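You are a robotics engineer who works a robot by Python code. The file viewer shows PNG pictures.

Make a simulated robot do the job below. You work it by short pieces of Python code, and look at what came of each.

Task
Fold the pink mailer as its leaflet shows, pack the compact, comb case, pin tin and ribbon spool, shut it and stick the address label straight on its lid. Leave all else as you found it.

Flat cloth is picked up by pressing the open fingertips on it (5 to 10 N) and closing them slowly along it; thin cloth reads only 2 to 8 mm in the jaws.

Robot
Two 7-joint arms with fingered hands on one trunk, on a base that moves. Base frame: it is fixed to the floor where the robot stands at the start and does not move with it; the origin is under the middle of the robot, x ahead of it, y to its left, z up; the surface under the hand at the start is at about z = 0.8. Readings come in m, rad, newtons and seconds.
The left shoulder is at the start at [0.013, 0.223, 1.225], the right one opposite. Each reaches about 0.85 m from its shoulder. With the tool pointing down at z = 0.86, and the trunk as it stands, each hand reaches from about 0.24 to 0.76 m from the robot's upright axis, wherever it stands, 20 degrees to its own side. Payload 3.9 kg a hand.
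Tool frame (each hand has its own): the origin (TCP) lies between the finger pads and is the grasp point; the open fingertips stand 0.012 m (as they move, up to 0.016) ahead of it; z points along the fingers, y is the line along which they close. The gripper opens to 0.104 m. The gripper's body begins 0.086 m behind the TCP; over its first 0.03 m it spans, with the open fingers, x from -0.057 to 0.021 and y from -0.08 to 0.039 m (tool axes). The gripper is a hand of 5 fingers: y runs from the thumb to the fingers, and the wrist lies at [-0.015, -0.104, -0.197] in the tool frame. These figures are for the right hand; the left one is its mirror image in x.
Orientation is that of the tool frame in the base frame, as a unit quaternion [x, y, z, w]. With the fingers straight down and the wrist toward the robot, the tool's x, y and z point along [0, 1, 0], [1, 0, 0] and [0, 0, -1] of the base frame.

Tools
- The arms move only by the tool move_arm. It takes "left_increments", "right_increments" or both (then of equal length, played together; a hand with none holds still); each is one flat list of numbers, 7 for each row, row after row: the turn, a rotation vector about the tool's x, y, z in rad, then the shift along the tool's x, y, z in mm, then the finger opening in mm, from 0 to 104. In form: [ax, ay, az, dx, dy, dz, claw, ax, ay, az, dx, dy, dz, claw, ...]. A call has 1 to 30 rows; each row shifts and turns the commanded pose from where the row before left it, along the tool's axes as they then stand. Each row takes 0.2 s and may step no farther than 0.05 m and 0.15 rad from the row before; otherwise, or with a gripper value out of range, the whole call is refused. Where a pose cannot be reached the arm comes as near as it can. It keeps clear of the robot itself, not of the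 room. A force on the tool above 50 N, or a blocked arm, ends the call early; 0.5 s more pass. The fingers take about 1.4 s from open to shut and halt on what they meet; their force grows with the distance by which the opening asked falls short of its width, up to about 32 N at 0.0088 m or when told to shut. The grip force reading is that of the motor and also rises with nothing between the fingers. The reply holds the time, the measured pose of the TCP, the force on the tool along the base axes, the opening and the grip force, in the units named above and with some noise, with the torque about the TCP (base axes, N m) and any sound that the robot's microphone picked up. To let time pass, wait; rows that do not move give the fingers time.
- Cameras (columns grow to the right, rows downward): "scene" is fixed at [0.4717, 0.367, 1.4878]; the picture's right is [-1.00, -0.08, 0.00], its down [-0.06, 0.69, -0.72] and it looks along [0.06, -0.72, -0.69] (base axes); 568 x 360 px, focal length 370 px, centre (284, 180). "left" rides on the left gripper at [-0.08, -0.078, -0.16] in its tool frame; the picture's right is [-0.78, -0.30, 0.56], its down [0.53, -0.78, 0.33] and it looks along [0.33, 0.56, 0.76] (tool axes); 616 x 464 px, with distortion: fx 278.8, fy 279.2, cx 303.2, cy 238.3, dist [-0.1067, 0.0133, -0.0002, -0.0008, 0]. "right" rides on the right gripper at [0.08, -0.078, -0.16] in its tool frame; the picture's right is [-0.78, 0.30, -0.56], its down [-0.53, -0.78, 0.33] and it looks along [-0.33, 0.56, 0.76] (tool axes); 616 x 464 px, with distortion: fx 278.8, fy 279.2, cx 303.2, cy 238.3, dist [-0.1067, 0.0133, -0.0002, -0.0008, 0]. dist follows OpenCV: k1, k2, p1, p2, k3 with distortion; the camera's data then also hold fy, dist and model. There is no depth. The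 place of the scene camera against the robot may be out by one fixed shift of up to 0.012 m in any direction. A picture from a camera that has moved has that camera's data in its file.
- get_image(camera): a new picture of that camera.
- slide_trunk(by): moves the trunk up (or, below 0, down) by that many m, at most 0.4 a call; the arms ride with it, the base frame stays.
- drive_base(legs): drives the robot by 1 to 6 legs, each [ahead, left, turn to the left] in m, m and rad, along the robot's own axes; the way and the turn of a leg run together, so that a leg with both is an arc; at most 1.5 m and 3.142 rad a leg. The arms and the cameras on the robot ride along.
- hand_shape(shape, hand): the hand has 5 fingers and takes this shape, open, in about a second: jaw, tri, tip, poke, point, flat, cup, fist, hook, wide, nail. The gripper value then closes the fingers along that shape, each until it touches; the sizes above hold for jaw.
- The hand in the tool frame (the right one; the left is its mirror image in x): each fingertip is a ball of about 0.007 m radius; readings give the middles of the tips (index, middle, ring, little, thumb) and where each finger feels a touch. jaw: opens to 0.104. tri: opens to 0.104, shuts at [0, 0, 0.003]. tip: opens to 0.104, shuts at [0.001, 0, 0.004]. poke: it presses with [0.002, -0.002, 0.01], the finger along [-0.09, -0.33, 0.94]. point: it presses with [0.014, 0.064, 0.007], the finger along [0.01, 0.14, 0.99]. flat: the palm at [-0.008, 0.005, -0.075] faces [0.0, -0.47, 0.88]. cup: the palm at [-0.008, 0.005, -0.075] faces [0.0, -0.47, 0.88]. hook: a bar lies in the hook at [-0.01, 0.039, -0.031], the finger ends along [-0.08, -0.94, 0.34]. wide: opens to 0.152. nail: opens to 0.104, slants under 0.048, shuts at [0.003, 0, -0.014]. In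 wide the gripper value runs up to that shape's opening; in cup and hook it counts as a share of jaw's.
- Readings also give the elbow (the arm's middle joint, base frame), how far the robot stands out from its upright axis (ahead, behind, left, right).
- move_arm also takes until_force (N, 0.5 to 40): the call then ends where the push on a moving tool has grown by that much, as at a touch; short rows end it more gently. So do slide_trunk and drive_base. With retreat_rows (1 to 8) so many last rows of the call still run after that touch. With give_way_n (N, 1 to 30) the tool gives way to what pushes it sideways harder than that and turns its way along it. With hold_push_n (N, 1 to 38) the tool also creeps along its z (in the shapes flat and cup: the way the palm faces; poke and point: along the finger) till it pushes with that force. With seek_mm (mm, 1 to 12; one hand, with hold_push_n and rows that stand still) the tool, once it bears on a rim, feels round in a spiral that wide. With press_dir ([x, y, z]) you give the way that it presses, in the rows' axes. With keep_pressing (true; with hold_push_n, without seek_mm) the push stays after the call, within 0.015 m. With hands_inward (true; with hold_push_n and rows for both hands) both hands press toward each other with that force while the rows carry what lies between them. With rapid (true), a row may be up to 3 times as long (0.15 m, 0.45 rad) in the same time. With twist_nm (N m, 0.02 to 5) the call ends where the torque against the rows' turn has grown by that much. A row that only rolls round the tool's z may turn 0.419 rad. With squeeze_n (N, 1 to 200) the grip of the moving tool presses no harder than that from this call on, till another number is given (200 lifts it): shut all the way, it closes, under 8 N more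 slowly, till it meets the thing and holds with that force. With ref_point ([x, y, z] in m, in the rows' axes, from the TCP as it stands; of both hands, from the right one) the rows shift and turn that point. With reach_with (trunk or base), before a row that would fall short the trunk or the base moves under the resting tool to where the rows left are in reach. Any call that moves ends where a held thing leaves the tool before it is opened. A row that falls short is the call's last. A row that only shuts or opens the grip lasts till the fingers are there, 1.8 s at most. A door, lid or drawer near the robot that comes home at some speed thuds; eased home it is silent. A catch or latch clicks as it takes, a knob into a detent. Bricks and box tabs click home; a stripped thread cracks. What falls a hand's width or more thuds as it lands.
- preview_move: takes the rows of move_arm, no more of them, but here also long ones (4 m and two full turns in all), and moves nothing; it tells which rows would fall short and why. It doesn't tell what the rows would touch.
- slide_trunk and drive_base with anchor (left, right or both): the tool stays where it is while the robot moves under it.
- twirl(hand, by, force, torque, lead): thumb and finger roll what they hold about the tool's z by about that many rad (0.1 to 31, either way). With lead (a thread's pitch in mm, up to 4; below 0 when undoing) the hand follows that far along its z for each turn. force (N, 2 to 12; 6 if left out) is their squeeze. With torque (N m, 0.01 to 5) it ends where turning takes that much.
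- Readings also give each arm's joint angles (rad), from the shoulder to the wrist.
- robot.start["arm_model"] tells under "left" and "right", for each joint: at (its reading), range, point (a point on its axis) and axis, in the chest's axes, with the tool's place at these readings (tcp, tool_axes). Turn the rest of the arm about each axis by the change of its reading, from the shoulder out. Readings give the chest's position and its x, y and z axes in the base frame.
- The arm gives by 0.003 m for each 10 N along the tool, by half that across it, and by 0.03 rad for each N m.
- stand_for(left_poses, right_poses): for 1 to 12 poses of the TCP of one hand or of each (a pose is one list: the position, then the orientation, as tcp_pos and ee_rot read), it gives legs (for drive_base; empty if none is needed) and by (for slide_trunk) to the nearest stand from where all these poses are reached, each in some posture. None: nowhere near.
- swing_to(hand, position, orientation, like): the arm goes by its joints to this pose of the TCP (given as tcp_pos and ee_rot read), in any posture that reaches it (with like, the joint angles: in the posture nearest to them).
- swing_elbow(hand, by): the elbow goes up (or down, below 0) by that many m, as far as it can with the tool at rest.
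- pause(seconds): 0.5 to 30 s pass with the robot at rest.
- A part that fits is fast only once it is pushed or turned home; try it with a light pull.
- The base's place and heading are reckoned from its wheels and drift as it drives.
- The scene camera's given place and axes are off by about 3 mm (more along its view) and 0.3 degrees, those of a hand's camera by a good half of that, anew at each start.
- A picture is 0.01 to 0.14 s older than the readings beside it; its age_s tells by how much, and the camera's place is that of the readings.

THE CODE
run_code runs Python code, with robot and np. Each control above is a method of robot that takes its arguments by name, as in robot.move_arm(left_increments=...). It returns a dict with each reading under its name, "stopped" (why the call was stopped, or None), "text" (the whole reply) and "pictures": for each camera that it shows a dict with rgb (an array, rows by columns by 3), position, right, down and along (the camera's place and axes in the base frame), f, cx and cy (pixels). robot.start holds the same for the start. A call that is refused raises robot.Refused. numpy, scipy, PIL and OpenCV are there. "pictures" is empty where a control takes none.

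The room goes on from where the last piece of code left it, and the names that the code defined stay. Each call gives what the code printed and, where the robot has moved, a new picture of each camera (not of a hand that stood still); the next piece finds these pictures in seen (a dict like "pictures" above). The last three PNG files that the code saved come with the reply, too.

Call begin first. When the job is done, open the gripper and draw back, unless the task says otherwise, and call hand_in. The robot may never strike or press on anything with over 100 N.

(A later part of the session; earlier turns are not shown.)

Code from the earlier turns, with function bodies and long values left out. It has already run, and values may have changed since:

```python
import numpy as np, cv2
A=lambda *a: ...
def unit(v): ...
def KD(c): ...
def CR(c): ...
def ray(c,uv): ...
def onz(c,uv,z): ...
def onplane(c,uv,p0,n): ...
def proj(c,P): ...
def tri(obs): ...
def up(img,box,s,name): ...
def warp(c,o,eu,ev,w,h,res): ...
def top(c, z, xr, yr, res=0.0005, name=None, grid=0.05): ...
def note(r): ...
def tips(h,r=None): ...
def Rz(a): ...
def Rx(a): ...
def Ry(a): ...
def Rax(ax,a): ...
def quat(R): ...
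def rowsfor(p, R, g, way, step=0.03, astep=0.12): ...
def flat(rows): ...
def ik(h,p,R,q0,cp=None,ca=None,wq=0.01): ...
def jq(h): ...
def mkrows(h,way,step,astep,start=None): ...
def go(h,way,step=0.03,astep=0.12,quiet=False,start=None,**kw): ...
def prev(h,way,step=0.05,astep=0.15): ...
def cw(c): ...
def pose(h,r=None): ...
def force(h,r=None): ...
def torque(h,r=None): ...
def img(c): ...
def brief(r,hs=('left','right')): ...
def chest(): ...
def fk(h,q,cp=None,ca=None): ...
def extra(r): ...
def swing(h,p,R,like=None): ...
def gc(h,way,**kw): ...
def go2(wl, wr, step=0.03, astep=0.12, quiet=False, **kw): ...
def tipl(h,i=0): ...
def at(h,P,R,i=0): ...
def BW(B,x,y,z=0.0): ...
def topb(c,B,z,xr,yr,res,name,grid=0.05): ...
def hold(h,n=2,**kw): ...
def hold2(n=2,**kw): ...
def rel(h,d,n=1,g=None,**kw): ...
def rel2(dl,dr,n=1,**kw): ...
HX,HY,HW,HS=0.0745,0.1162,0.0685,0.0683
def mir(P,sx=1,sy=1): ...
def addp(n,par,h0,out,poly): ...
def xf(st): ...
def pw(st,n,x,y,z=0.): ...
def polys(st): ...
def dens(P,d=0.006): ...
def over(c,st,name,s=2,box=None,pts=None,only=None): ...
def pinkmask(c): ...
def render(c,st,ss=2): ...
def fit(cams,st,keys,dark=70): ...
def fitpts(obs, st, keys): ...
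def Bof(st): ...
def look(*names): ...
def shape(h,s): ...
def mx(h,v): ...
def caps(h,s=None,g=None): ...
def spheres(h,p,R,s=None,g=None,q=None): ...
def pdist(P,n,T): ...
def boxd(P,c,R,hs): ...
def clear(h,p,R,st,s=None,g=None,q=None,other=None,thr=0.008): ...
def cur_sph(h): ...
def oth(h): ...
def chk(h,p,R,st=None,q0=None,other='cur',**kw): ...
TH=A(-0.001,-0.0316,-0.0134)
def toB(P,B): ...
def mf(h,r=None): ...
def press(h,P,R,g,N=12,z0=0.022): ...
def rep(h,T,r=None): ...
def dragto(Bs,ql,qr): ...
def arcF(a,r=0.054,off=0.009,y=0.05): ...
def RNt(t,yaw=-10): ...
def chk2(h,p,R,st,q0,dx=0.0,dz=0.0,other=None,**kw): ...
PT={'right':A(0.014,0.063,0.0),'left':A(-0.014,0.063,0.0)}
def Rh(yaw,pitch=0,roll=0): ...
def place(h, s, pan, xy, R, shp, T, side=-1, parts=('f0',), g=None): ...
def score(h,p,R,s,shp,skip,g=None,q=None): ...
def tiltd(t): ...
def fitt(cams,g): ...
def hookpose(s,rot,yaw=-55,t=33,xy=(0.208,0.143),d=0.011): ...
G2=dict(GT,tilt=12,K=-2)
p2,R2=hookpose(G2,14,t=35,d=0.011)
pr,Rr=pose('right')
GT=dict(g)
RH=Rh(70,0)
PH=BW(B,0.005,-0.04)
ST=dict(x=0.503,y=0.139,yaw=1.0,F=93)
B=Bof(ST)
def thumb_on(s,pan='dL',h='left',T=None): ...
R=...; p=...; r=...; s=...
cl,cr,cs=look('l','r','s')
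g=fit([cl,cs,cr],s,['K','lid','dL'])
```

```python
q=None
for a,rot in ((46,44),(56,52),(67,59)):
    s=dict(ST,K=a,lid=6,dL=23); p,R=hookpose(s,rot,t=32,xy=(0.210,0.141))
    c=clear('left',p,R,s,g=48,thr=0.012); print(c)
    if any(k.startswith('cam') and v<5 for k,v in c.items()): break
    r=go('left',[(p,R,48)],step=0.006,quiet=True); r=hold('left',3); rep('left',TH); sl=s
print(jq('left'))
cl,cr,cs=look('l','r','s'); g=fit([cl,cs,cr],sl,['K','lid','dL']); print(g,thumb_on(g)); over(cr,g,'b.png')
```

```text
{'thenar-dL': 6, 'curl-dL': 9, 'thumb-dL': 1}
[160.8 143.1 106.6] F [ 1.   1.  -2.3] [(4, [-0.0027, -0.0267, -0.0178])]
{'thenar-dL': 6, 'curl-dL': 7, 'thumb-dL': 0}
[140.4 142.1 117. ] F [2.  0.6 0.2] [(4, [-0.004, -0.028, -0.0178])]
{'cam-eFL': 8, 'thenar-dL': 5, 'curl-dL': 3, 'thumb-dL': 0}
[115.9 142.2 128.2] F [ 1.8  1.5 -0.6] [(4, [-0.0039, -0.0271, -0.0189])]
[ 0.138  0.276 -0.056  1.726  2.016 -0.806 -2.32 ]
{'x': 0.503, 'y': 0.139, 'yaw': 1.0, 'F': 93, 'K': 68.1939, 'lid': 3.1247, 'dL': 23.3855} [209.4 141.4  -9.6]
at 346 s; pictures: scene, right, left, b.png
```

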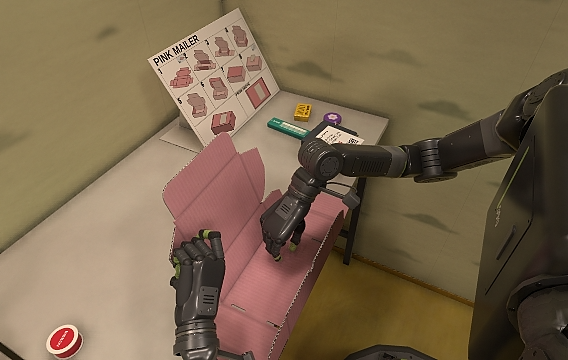

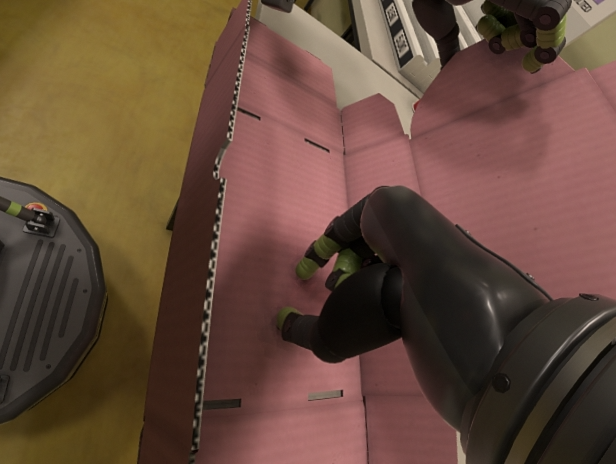

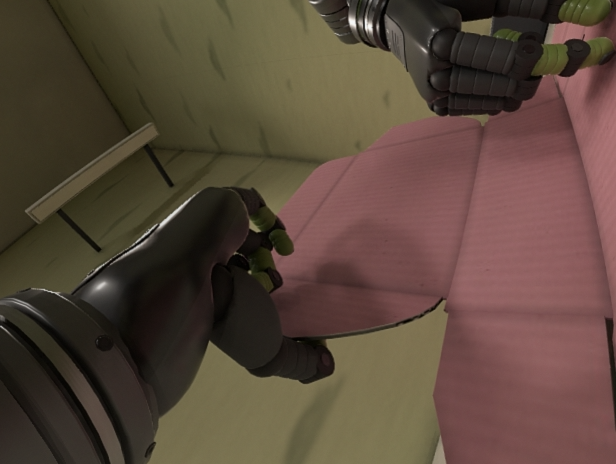

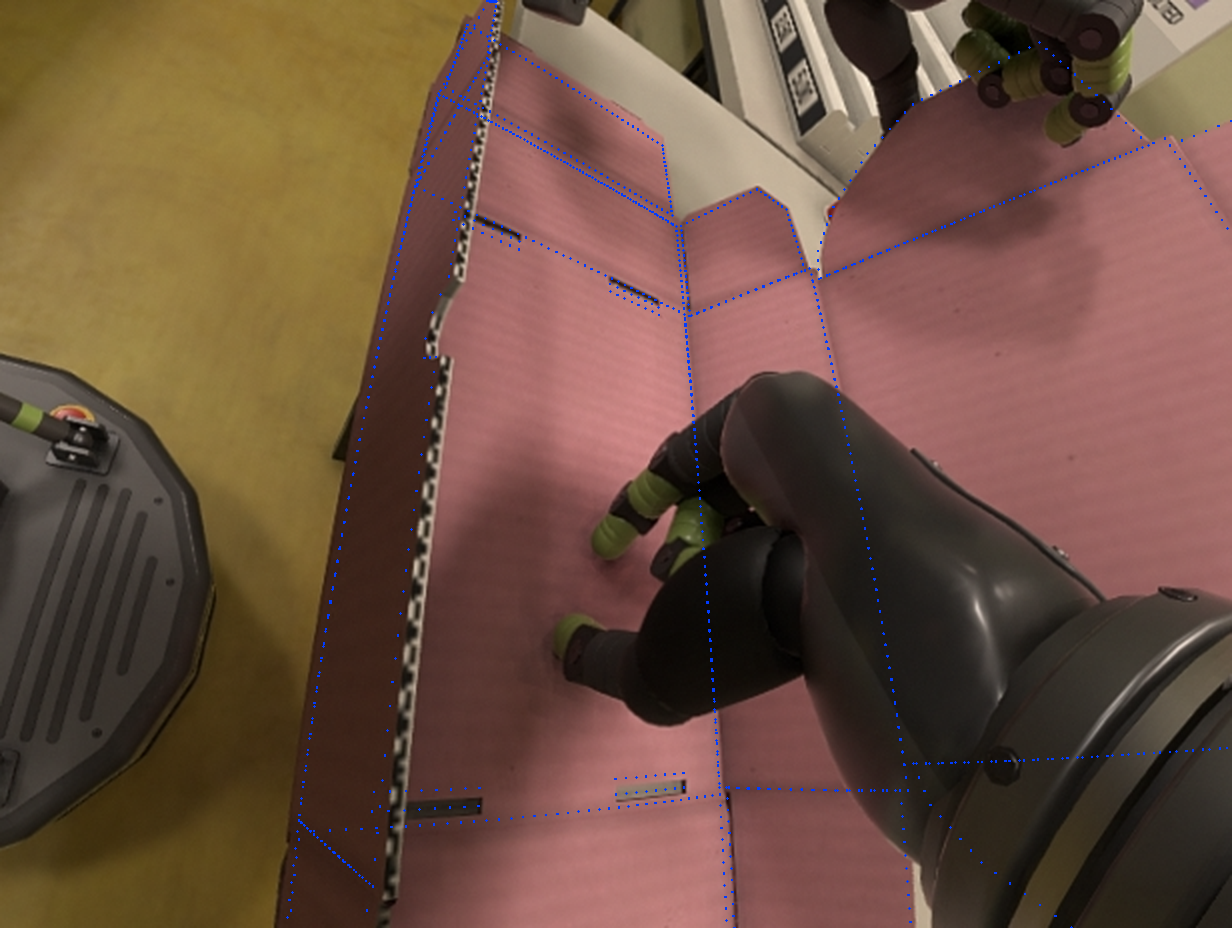

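```python
for a,lid,dl,rot in ((58,3,20,52),(48,1,15,44),(38,0,12,35),(30,0,10,28)):
    s=dict(ST,K=a,lid=lid,dL=dl); p,R=hookpose(s,rot,t=32,xy=(0.210,0.142))
    r=go('left',[(p,R,48)],step=0.008,quiet=True); r=hold('left',2); rep('left',TH); sl=s
    if not r.get('left_touch'): break
cl,cr,cs=look('l','r','s'); g=fit([cl,cs,cr],sl,['K','lid','dL']); print(g,thumb_on(g)); over(cr,g,'b.png')
```

```text
[144.  143.5 117.1] F [ 0.9  0.3 -0.7] [(4, [-0.0027, -0.0269, -0.0179])]
[163.7 143.9 100.3] F [ 0.3  0.4 -0.4] [(4, [-0.0027, -0.0272, -0.019])]
[183.2 143.3  80.9] F [-0.6  0.9 -1. ] [(4, [0.0025, -0.0411, -0.0336])]
[194.6 145.3  63.5] F [-0.1 -0.   0. ] None
{'x': 0.503, 'y': 0.139, 'yaw': 1.0, 'F': 93, 'K': 35.3187, 'lid': -4.1798, 'dL': 12.409} [210.3 141.6 -21.1]
at 355 s; pictures: scene, left, b.png
```

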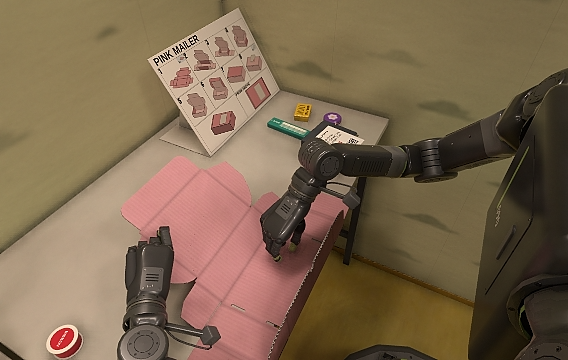

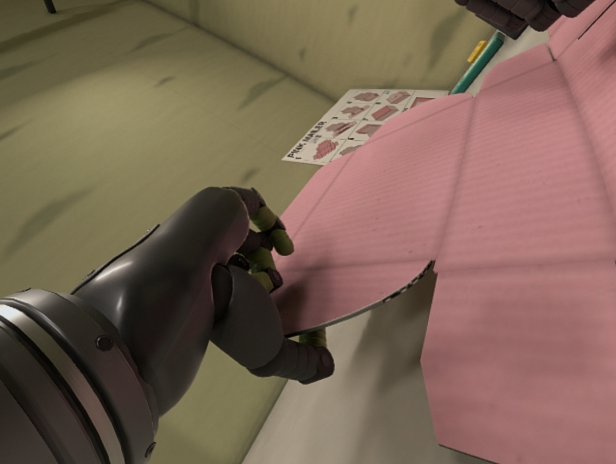

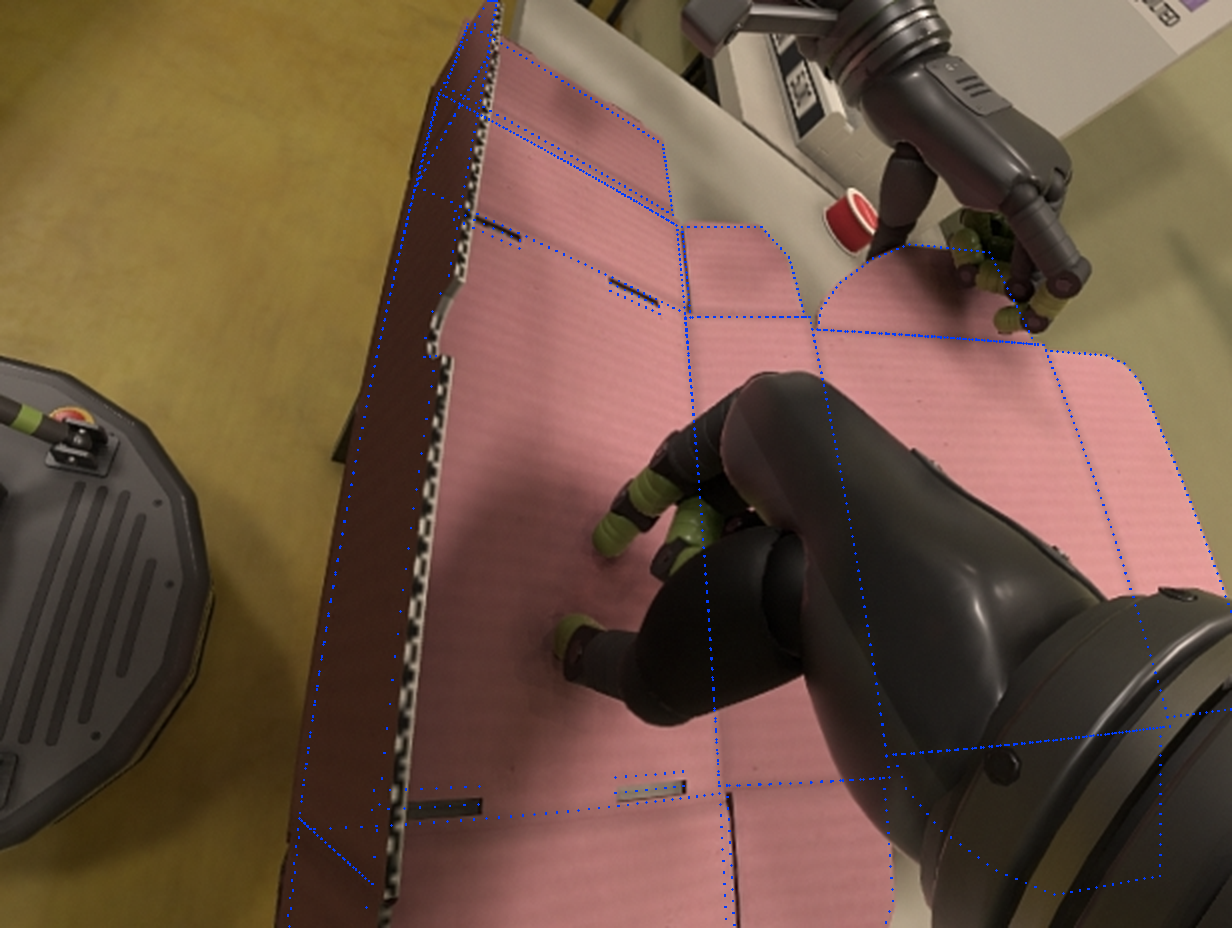

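```python
ST.update(K=35,lid=-4,dL=12)
p,R=pose('left'); n=xf(ST)['dL'][0][:,2]; dirh=unit(R[:,1]-n*(R[:,1]@n))
r=go('left',[(p-dirh*0.045+n*0.003,R,48),(p-dirh*0.075+A(0,0,0.04),R,48)],step=0.012)
shape('left','point')
def search(states,pan,xy,grid,h='left',skip=(),shp='point',T=None,ikstates=(0,-1),n=8):
    res=[]; T=PT[h] if T is None else T
    for ypr in grid:
        R=Rh(*ypr); sc=[]; ps=[]
        for s in states:
            p,d=place(h,s,pan,xy,R,shp,T); ps.append(p)
            m,c=score(h,p,R,s,shp,('f0-'+pan,)+tuple(skip)); sc.append((m,min(c,key=c.get) if c else '',round(d*1000)))
        res.append((min(x[0] for x in sc),ypr,sc,ps))
    res.sort(key=lambda x:-x[0])
    for m,ypr,sc,ps in res[:n]:
        ii=[]
        for i in ikstates:
            q,e,ea=ik(h,ps[i],Rh(*ypr),jq(h)); ii.append((round(e*1000),round(float(q[3]),2)))
        print(m,ypr,ii,sc)
import itertools
sts=[dict(ST,K=k,lid=4,dL=12) for k in (68,90,110,128)]
search(sts,'lid',(0.235,0.10),list(itertools.product((-60,-75,-90,-105),(10,25,40),(0,25,50))),skip=('f0-dL',),n=14)
```

```text
t=357.4 stop=None
  l p=[0.661  0.3134 0.9053] F=[-0.5  1.3  0.6] T=[ 0.01 -0.04  0.  ] gap=48.4 gf=0.1 el=[0.23 0.53 0.92]
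    err mm [-0.3 -1.6  0.8] deg 0.0 q [ 0.33  0.56 -0.23  1.58  1.86 -0.72 -1.61]
    > right_still pressing with: 26
    > right_touch: [[0.0034, 0.021, 0.0123], -, -, -, [0.0036, -0.0233, 0.0122]]
left point tips [[-0.0138, 0.0641, -0.0015], [0.0081, -0.0081, -0.0544], [0.0247, -0.0101, -0.057], [0.0386, -0.0103, -0.0622], [-0.0202, 0.0331, -0.0264]]
    > right_still pressing with: 26
    > right_touch: [[0.0024, 0.0212, 0.012], -, -, -, [0.0037, -0.0236, 0.0114]]
25 (-105, 40, 50) [(42, 0.13), (0, 1.04)] [(25, '', 9), (25, '', 9), (25, '', 9), (25, '', 9)]
23 (-90, 40, 50) [(21, 0.13), (0, 1.29)] [(23, 'thumb-dL', 9), (25, '', 9), (25, '', 9), (25, '', 9)]
22 (-105, 40, 25) [(29, 0.13), (0, 1.17)] [(24, 'thumb-dL', 9), (25, '', 9), (24, 'thumb-dL', 9), (22, 'thumb-dL', 9)]
21 (-90, 25, 50) [(17, 0.13), (0, 1.37)] [(21, 'thumb-dL', 10), (25, '', 9), (25, '', 9), (25, '', 9)]
20 (-105, 25, 25) [(19, 0.13), (0, 1.33)] [(20, 'thumb-dL', 9), (25, '', 9), (25, '', 9), (25, '', 9)]
20 (-105, 25, 50) [(33, 0.13), (0, 1.17)] [(20, 'f0-tuck', 9), (25, '', 9), (25, '', 9), (25, '', 9)]
17 (-75, 40, 50) [(0, 0.24), (0, 1.53)] [(17, 'palm-dL', 11), (18, 'thumb-dL', 9), (20, 'thumb-dL', 9), (19, 'thumb-dL', 9)]
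16 (-75, 25, 50) [(0, 0.37), (0, 1.58)] [(16, 'thumb-dL', 12), (19, 'thumb-dL', 9), (23, 'thumb-dL', 9), (25, 'thumb-dL', 9)]
14 (-75, 10, 50) [(1, 0.15), (0, 1.59)] [(14, 'f0-tuck', 15), (19, 'f0-tuck', 9), (25, '', 9), (25, '', 9)]
14 (-90, 25, 25) [(0, 0.32), (0, 1.56)] [(14, 'thumb-dL', 11), (17, 'thumb-dL', 9), (20, 'thumb-dL', 9), (22, 'thumb-dL', 9)]
14 (-90, 40, 25) [(6, 0.13), (0, 1.43)] [(16, 'thumb-dL', 10), (17, 'thumb-dL', 9), (16, 'thumb-dL', 9), (14, 'thumb-dL', 9)]
13 (-105, 10, 25) [(12, 0.13), (0, 1.45)] [(13, 'f0-tuck', 12), (22, 'f0-tuck', 9), (25, '', 9), (25, '', 9)]
12 (-90, 10, 25) [(0, 0.53), (0, 1.64)] [(12, 'thumb-dL', 13), (16, 'thumb-dL', 9), (23, 'thumb-dL', 9), (25, '', 9)]
12 (-90, 10, 50) [(16, 0.13), (0, 1.42)] [(12, 'f0-tuck', 13), (21, 'f0-tuck', 9), (25, '', 9), (25, '', 9)]
at 359 s; pictures: scene, left
```

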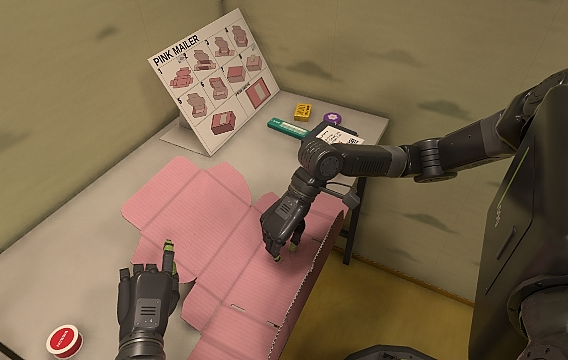

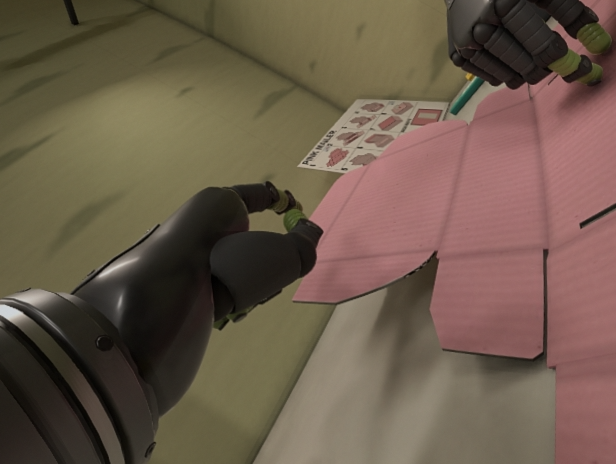

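```python
def place2(h,s,xy,R,shp,T,pans=('dL','lid')):
    Tx=xf(s); Rp,tp=Tx[pans[0] if abs(xy[1])>0.105 else pans[1]]; P0,r0,N=spheres(h,np.zeros(3),R,shp); m=np.isin(N,('f0',))
    for d in np.arange(0.045,0.0,-0.0005):
        p=Rp@A(xy[0],xy[1],-d)+tp-R@T
        if min((pdist(P0[m]+p,n,Tx)-r0[m]).min() for n in pans)<0.002: break
    return p,d
def lidpose(K,lid=3,dL=14):
    ks=[33,50,65,80,95,130]
    f=lambda v:float(np.interp(K,ks,v))
    R=Rh(f([-46,-54,-67,-78,-85,-85]),f([38,38,38,36,35,35]),f([26,31,37,40,40,40]))
    s=dict(ST,K=K,lid=lid,dL=dL); p,d=place2('left',s,(f([.228,.233,.238,.238,.238,.238]),f([.142,.132,.116,.10,.095,.095])),R,'point',PT['left'])
    return p,R,s,d
q=jq('left')
for K,lid,dl in ((35,-4,12),(42,-2,14),(50,0,16),(58,2,18),(66,3,18),(75,4,14),(85,4,12),(95,4,12),(102,4,12),(115,4,12),(128,4,12)):
    p,R,s,d=lidpose(K,lid,dl); print(K,round(d*1000),end=''); q=chk('left',p,R,s,q,thr=0.012)
    c=clear('right',*pose('right'),s,thr=0.012); print('        holder',{k:v for k,v in c.items() if 'base' not in k and 'table' not in k})
```

```text
35 31  p [0.719 0.346 0.835] ik 0.0mm 0.0deg [ 0.75  0.47 -0.37  0.88  1.85 -1.16 -1.79] el [0.33 0.5  0.97] {'f0-dL': 2}
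        holder {}
42 29  p [0.715 0.342 0.858] ik 0.0mm 0.0deg [ 0.79  0.48 -0.39  0.88  1.85 -1.24 -1.79] el [0.34 0.5  0.98] {'f0-dL': 2}
        holder {}
50 26  p [0.705 0.337 0.883] ik 0.0mm 0.0deg [ 0.83  0.49 -0.41  0.92  1.86 -1.32 -1.78] el [0.35 0.51 0.99] {'f0-dL': 2}
        holder {}
58 20  p [0.694 0.324 0.906] ik 0.0mm 0.0deg [ 0.92  0.47 -0.45  0.86  1.87 -1.47 -1.84] el [0.36 0.5  1.01] {'f0-dL': 2}
        holder {}
66 14  p [0.68  0.309 0.924] ik 0.0mm 0.0deg [ 0.98  0.45 -0.48  0.83  1.88 -1.6  -1.89] el [0.38 0.49 1.02] {'f0-lid': 10, 'f0-dL': 2}
        holder {}
75 9  p [0.66  0.293 0.936] ik 0.0mm 0.0deg [ 1.01  0.43 -0.52  0.86  1.88 -1.7  -1.9 ] el [0.39 0.49 1.03] {'f0-lid': 2, 'f0-dL': 2}
        holder {}
85 9  p [0.638 0.279 0.942] ik 0.0mm 0.0deg [ 1.01  0.42 -0.55  0.92  1.89 -1.77 -1.89] el [0.39 0.49 1.03] {'f0-lid': 2, 'f0-dL': 2}
        holder {'curl-K': 10, 'palm-lid': 10, 'curl-lid': 11}
95 9  p [0.613 0.272 0.943] ik 0.0mm 0.0deg [ 0.98  0.44 -0.55  1.02  1.91 -1.8  -1.86] el [0.38 0.49 1.02] {'f0-lid': 2, 'f0-dL': 5}
        holder {'palm-K': 11, 'curl-K': -1, 'palm-lid': -6, 'curl-lid': -5}
102 9  p [0.593 0.271 0.94 ] ik 0.0mm 0.0deg [ 0.91  0.48 -0.54  1.15  1.93 -1.77 -1.81] el [0.36 0.5  1.01] {'f0-lid': 2, 'f0-dL': 5}
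        holder {'palm-K': 9, 'curl-K': -8, 'wrist-lid': -5, 'palm-lid': -18, 'curl-lid': -8, 'wrist-tuck': 8, 'wrist-dR': -5, 'palm-dR': 9}
115 9  p [0.557 0.271 0.929] ik 0.0mm 0.0deg [ 0.79  0.54 -0.51  1.34  1.95 -1.72 -1.76] el [0.33 0.52 0.99] {'f0-lid': 2, 'f0-dL': 6}
        holder {'curl-K': -8, 'curl-lid': -8, 'palm-lid': -18, 'thenar-lid': 10, 'stalk-lid': 8, 'wrist-lid': -41, 'wrist-tuck': -9, 'wrist-dR': -42, 'palm-dR': 2, 'stalk-dR': 8}
128 9  p [0.525 0.27  0.91 ] ik 0.0mm 0.0deg [ 0.68  0.59 -0.49  1.47  1.95 -1.67 -1.75] el [0.31 0.53 0.97] {'f0-lid': 2, 'f0-dL': 6}
        holder {'curl-K': -8, 'f0-lid': -7, 'curl-lid': -8, 'palm-lid': -7, 'thenar-lid': -13, 'stalk-lid': 3, 'wrist-lid': -8, 'cam-tuck': -11, 'stalk-tuck': -8, 'wrist-dR': -8, 'stalk-dR': 7}
at 359 s; pictures: none, as the robot has not moved
```

```python
res=[]
for x in (0.0,0.02):
  for y in (-0.19,-0.205,-0.22):
    for yaw in (30,50,70,90):
      for g in (24,50):
        R=Rh(yaw,0); p=BW(B,x,y,0.013); m=99; cc=None
        for K in (90,110,122,133):
            s=dict(ST,K=K,lid=4); c=clear('right',p,R,s,s='tip',g=g,thr=0.03); c={k:v for k,v in c.items() if k.split('-')[1] not in ('table','SR','TR','IR','base')}
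            if c and min(c.values())<m: m=min(c.values()); cc=min(c,key=c.get)
        res.append((m,x,y,yaw,g,cc))
for x in sorted(res,key=lambda x:-x[0])[:22]: print(x)
```

```text
(16, 0.0, -0.22, 50, 24, 'f0-eKR')
(14, 0.0, -0.22, 70, 24, 'curl-eKR')
(14, 0.0, -0.22, 70, 50, 'curl-eKR')
(13, 0.0, -0.22, 30, 24, 'f0-eKR')
(10, 0.0, -0.22, 50, 50, 'f0-eKR')
(8, 0.0, -0.205, 50, 24, 'palm-dR')
(7, 0.0, -0.22, 30, 50, 'f0-eKR')
(7, 0.02, -0.22, 30, 24, 'f0-eKR')
(6, 0.0, -0.22, 90, 24, 'curl-eKR')
(6, 0.0, -0.22, 90, 50, 'curl-eKR')
(6, 0.02, -0.22, 70, 24, 'curl-eKR')
(5, 0.0, -0.205, 30, 24, 'f0-eKR')
(5, 0.0, -0.205, 50, 50, 'f0-eKR')
(5, 0.02, -0.22, 30, 50, 'f0-eKR')
(3, 0.0, -0.205, 70, 24, 'palm-dR')
(3, 0.0, -0.205, 70, 50, 'palm-dR')
(3, 0.02, -0.22, 90, 24, 'curl-eKR')
(3, 0.02, -0.22, 90, 50, 'curl-eKR')
(2, 0.02, -0.22, 70, 50, 'f0-eKR')
(1, 0.0, -0.205, 90, 24, 'curl-eKR')
(1, 0.0, -0.205, 90, 50, 'curl-eKR')
(1, 0.02, -0.22, 50, 24, 'f0-eKR')
at 359 s; pictures: none, as the robot has not moved
```

```python
r=rel('right',(0,0,0.03),2); r=rel('right',(-0.005,-0.04,0.03),2)
RH=Rh(55,0); PH=BW(B,0.0,-0.222)
chk('right',PH+A(0,0,0.013),RH,ST,g=24)
r=go('right',[(PH+A(0,0,0.06),RH,24)],quiet=True)
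press('right',PH,RH,24,30)
cl,cr,cs=look('l','r','s'); g=fit([cl,cs,cr],ST,['x','y','yaw','K','lid','dL']); print(g); over(cr,g,'b.png')
p,R,s,d=lidpose(35,-4,12)
print(clear('left',p+A(0,0.035,-0.005),R,g,thr=0.015))
r=go('left',[(p+A(-0.01,0.05,0.04),R,104),(p+A(0,0.04,-0.004),R,104)],step=0.015)
```

```text
p [ 0.507 -0.083  0.815] ik 0.0mm 0.0deg [ 0.25  0.84 -0.38  1.98  1.12 -1.16 -0.42] el [ 0.2  -0.33  0.97] {'f0-IR': 2, 'thumb-IR': 2, 'f0-table': 4, 'thumb-table': 4}
t=366.1 stop=None
  r p=[ 0.5078 -0.0837  0.8157] F=[-3.9 -2.9 30.4] T=[-0.21  0.29  0.03] gap=25.1 gf=0.1 el=[ 0.21 -0.33  0.97]
    [[0.0026, 0.0189, 0.0122], None, None, None, [0.0032, -0.0244, 0.0123]]
{'x': 0.5035, 'y': 0.138, 'yaw': 0.7357, 'F': 93, 'K': 34.4598, 'lid': -3.1454, 'dL': 10.0362}
{}
t=369.7 stop=None
  l p=[0.7189 0.3851 0.8305] F=[-0.1  0.6 -0.4] T=[-0.01  0.02  0.  ] gap=95.8 gf=0.1 el=[0.34 0.51 0.98]
    err mm [-0.  -0.8 -0.5] deg 0.3 q [ 0.8   0.49 -0.35  0.74  1.88 -1.24 -1.88]
    > right_still pressing with: 30
    > right_touch: [[0.0022, 0.0242, 0.0119], -, -, -, [0.0038, -0.0232, 0.0116]]
at 370 s; pictures: scene, right, left, b.png
```

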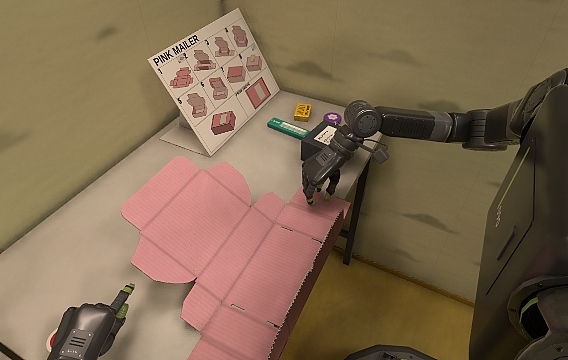

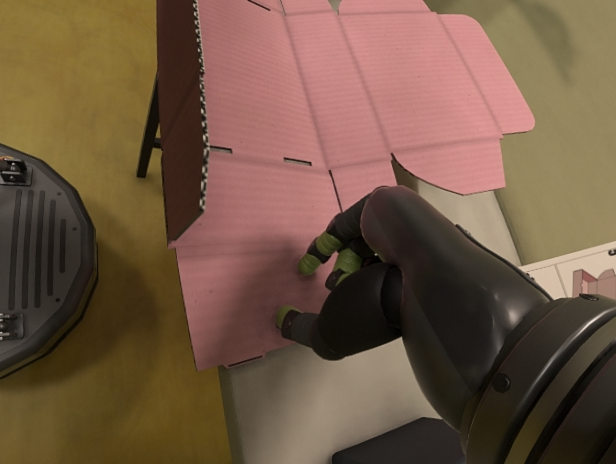

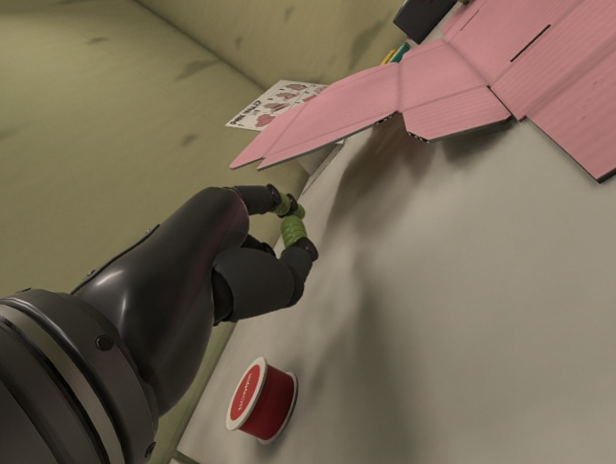

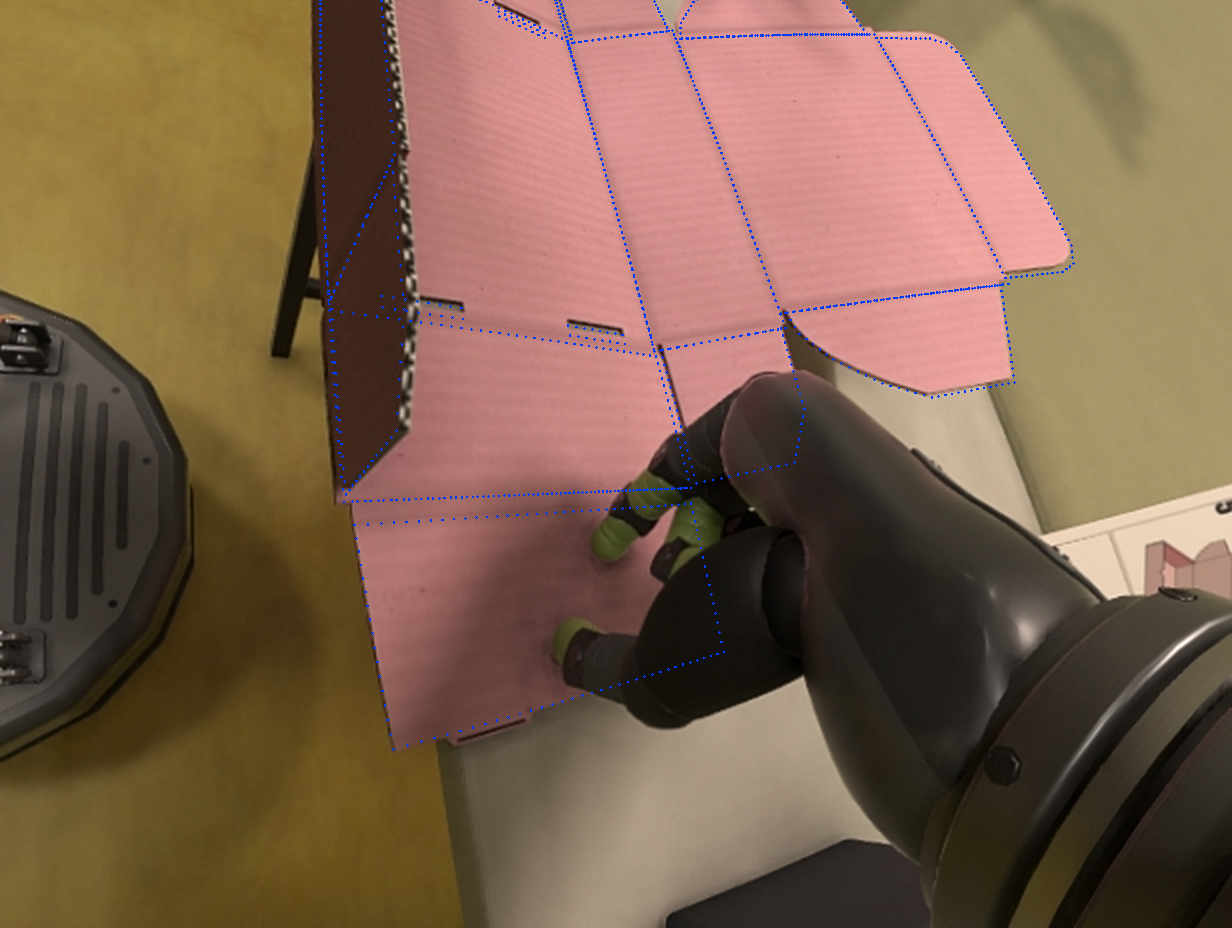

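```python
ST.update(x=0.5035,y=0.139,yaw=0.8); B=Bof(ST)
W=[lidpose(*a)[:2]+(104,) for a in ((34,-4,10),(42,-2,13),(50,0,15),(58,2,17))]
r=go('left',W,step=0.007,quiet=True); r=hold('left',2); rep('left',PT['left'])
cl,cr,cs=look('l','r','s'); g=fit([cl,cs,cr],dict(ST,K=58,lid=2,dL=17),['K','lid','dL']); print(g)
if abs(g['K']-58)<8:
    W=[lidpose(*a)[:2]+(104,) for a in ((66,3,18),(75,4,14),(85,4,12))]
    r=go('left',W,step=0.007,quiet=True); r=hold('left',2); rep('left',PT['left'])
    cl,cr,cs=look('l','r','s'); g=fit([cl,cs,cr],dict(ST,K=85,lid=4,dL=12),['x','y','yaw','K','lid','dL']); print(g)
over(cr,g,'b.png'); over(cl,g,'a.png')
```

```text
[170.6 128.  131.4] F [ 1.1  0.6 -0. ] [(0, [-0.0162, 0.0632, -0.0338])]
{'x': 0.5035, 'y': 0.139, 'yaw': 0.8, 'F': 93, 'K': 54.0066, 'lid': -0.4842, 'dL': 28.5232}
[ 91.8  98.6 165. ] F [1.8 1.2 0.2] [(0, [-0.0187, 0.0698, -0.002])]
{'x': 0.4945, 'y': 0.1191, 'yaw': 3.5279, 'F': 93, 'K': 74.9437, 'lid': 3.2669, 'dL': 23.8286}
at 379 s; pictures: scene, right, left, b.png, a.png
```

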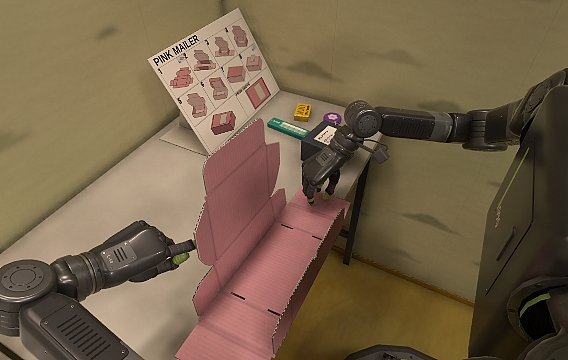

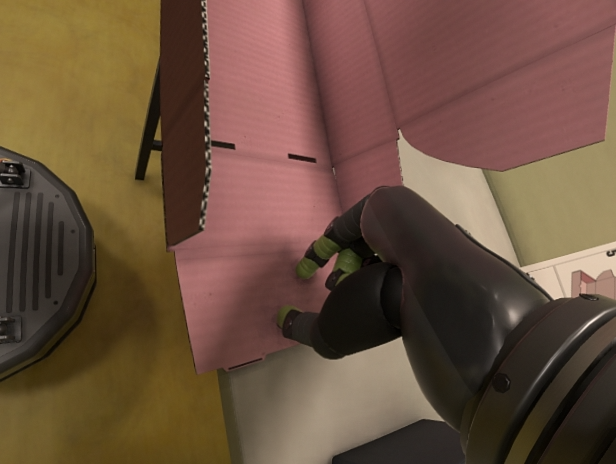

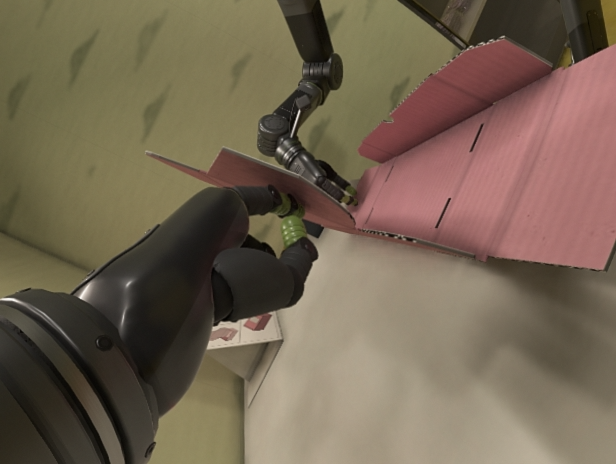

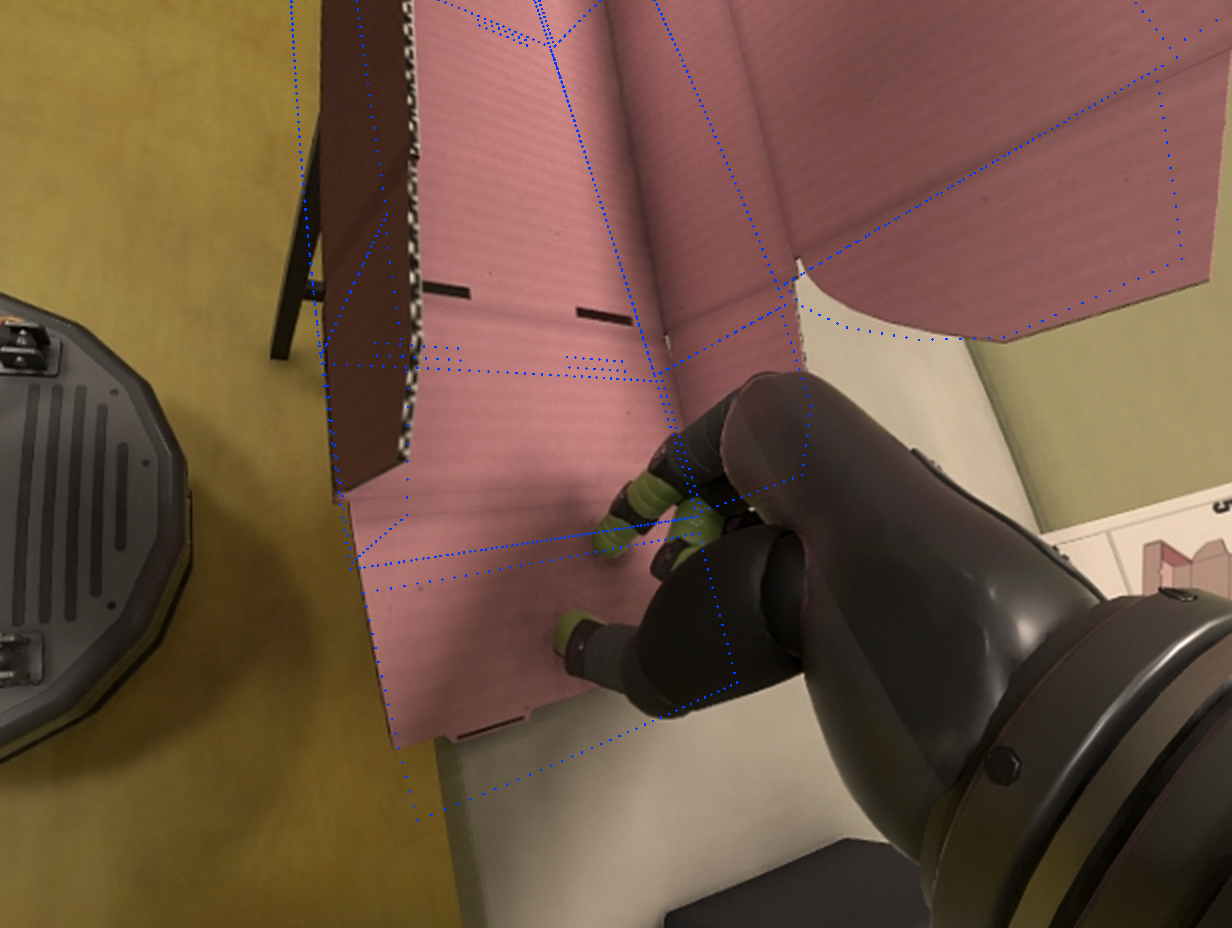

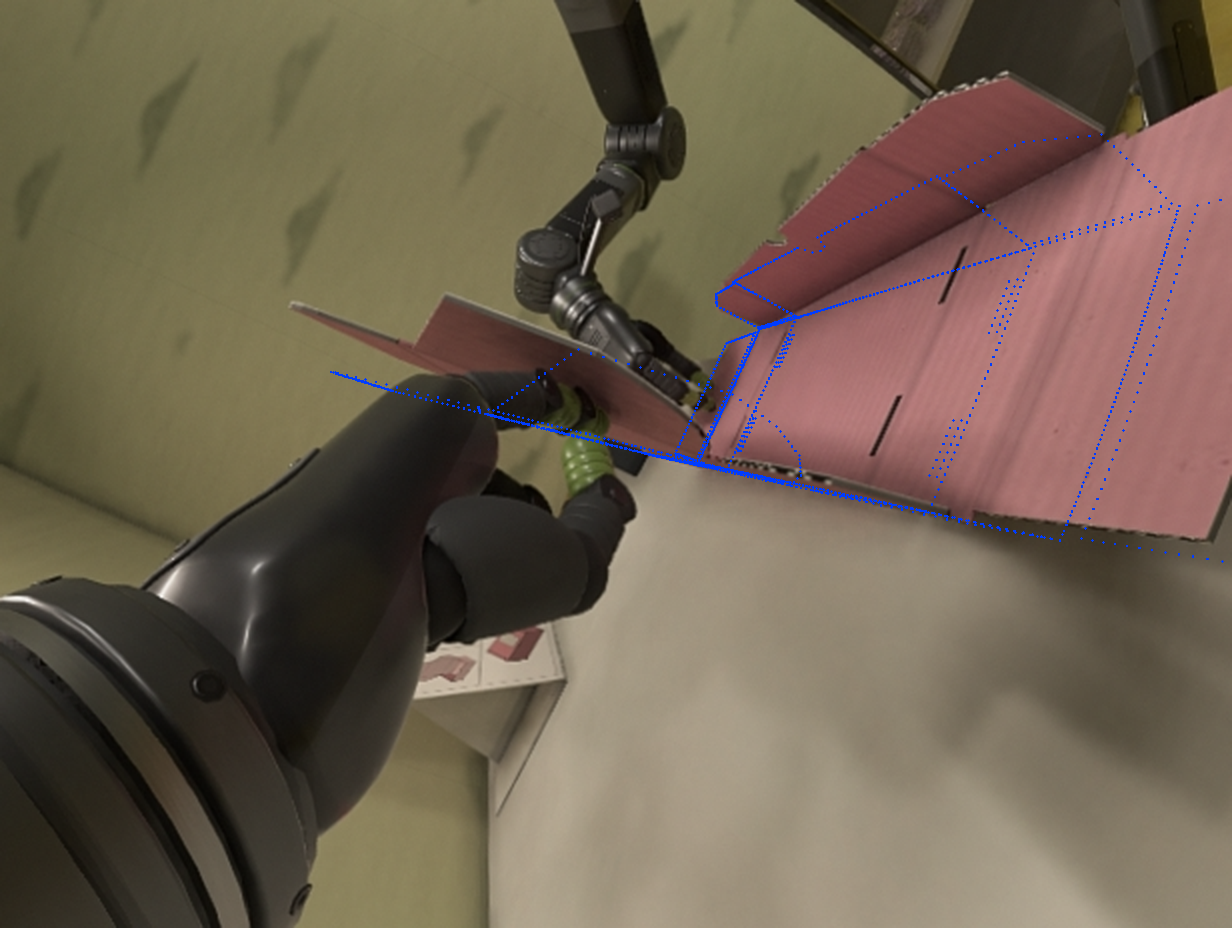

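```python
_xf0=xf if '_xf0' not in globals() else _xf0
def xf(st):
    T=_xf0(st)
    if 'root' in st:
        n=st['root']; R,t=T[n]; Rb,tb=T['base']; M=Rb@R.T; T={k:(M@a,M@(b-t)+tb) for k,(a,b) in T.items()}
    return T
g=dict(ST,K=82,lid=4,dL=22,root='IR',SR=2,TR=3,IR=0)
g=fit([cl,cs,cr],g,['SR','TR','K','lid','dL']); g=fit([cl,cs,cr],g,['SR','TR','K','lid','dL','x','yaw','SL']); print(g)
over(cr,g,'b.png'); over(cl,g,'a.png'); print(thumb_on(g,T=PT['left']),pw(g,'base',0,HY))
```

```text
{'x': 0.501, 'y': 0.139, 'yaw': 1.2536, 'F': 93, 'K': 78.3491, 'lid': 6.2677, 'dL': 15.8288, 'root': 'IR', 'SR': 0.9395, 'TR': 7.5408, 'IR': 0, 'SL': 4.1917}
[198.9 118.2  -5.3] [0.4985 0.252  0.8452]
at 379 s; pictures: b.png, a.png
```

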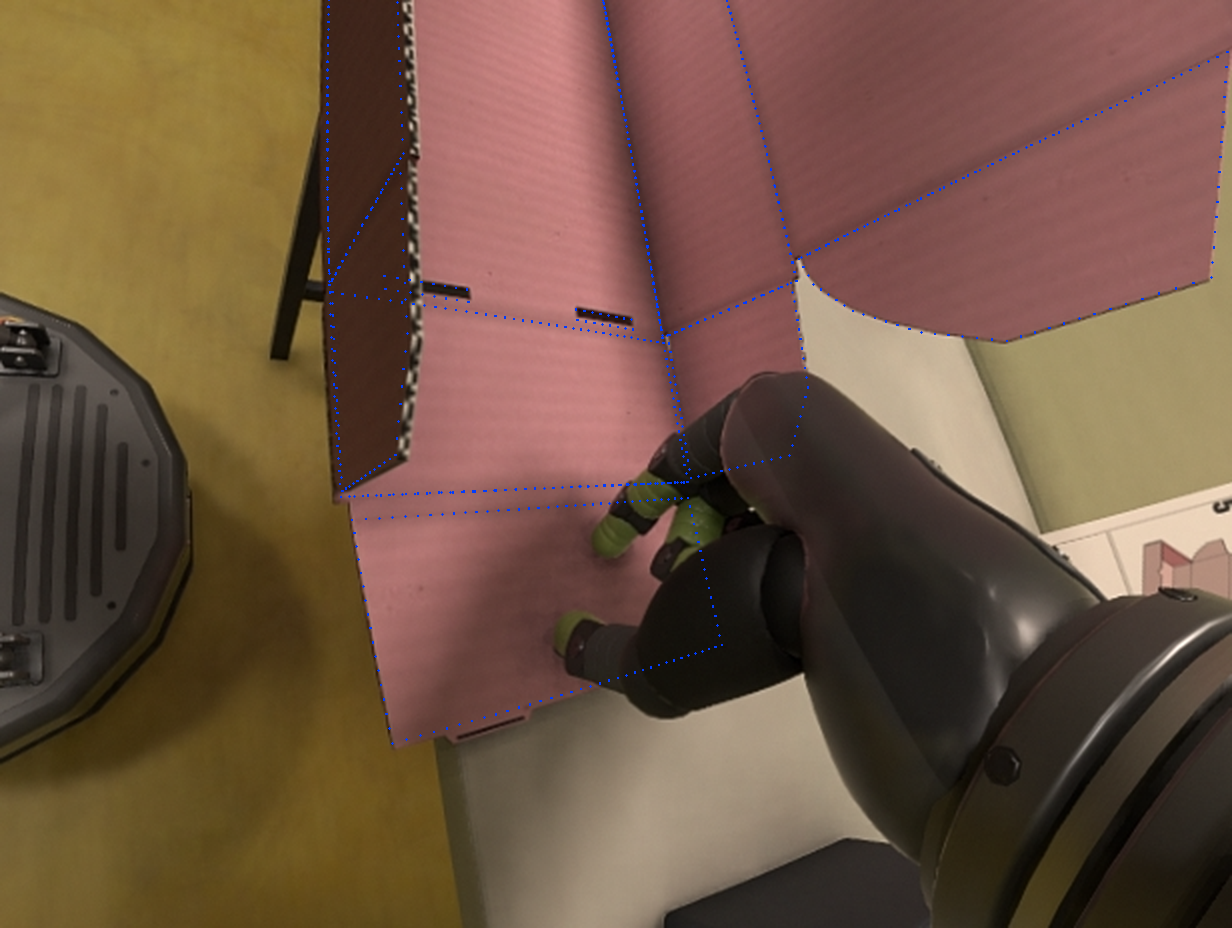

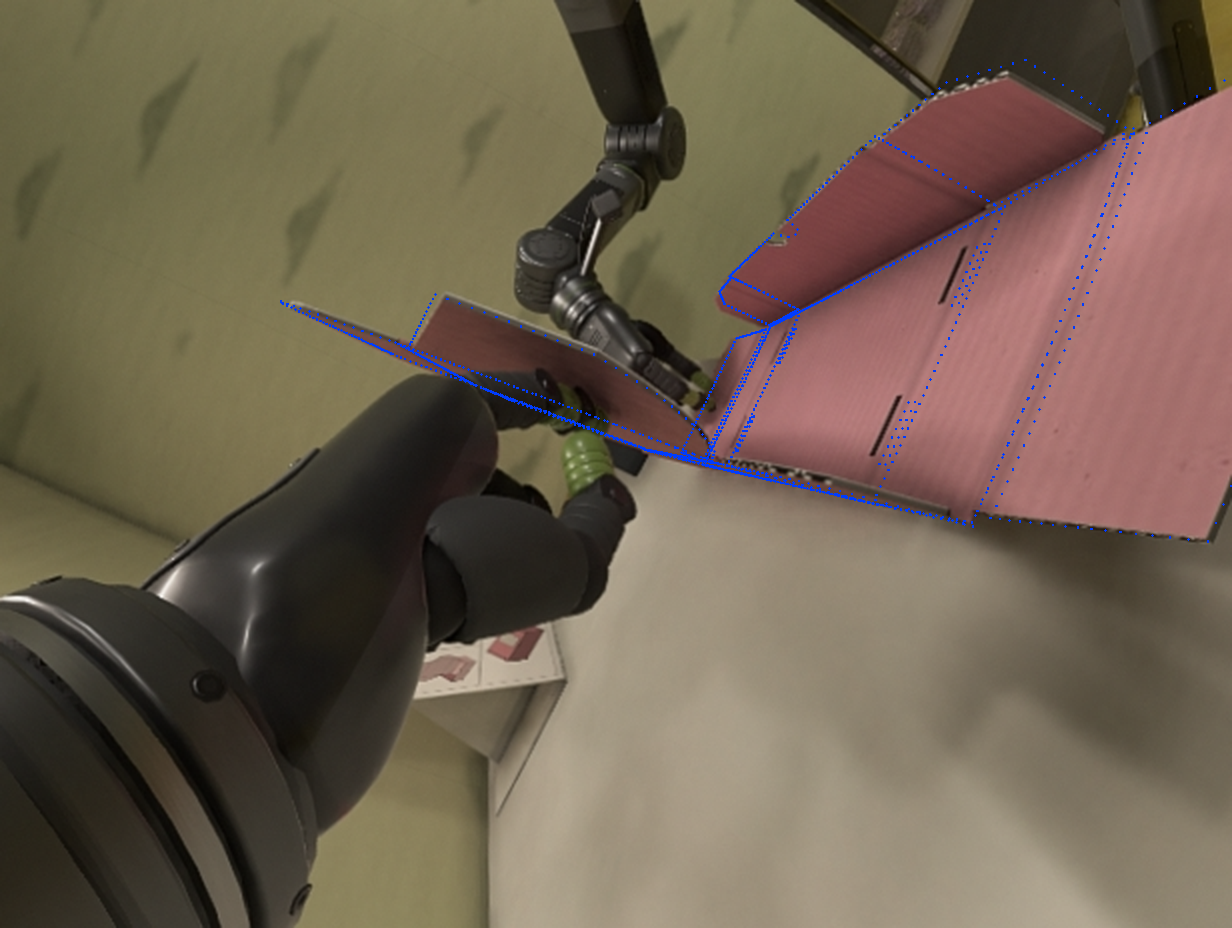

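```python
RLp=Rh(-85,35,40)
def lp(K,xy,lid=5,dL=16):
    s=dict(ST,K=K,lid=lid,dL=dL); p,d=place2('left',s,xy,RLp,'point',PT['left']); return (p,RLp,104)
print(clear('left',*lp(88,(0.20,0.104))[:2],dict(ST,K=88,lid=5,dL=16),thr=0.015))
r=go('left',[lp(86,(0.198,0.106)),lp(95,(0.20,0.10)),lp(105,(0.205,0.097))],step=0.007,quiet=True); r=hold('left',2); rep('left',PT['left'])
cl,cr,cs=look('l','r','s'); g=dict(ST,K=105,lid=5,dL=16,root='IR',TR=1)
g=fit([cl,cs,cr],g,['TR','K','lid','dL','x','yaw']); print(g)
over(cr,g,'b.png'); over(cl,g,'a.png'); print(thumb_on(g,'lid',T=PT['left']))
```

```text
{'f0-lid': 2, 'f0-dL': 2}
[ 45.   98.  124.8] F [1.6 0.4 0.1] [(0, [-0.0192, 0.0709, 0.0039])]
{'x': 0.4984, 'y': 0.139, 'yaw': 2.3906, 'F': 93, 'K': 99.0147, 'lid': 8.8623, 'dL': 8.2606, 'root': 'IR', 'TR': -0.0728}
[201.1  96.4  -7.2]
at 383 s; pictures: scene, left, b.png, a.png
```

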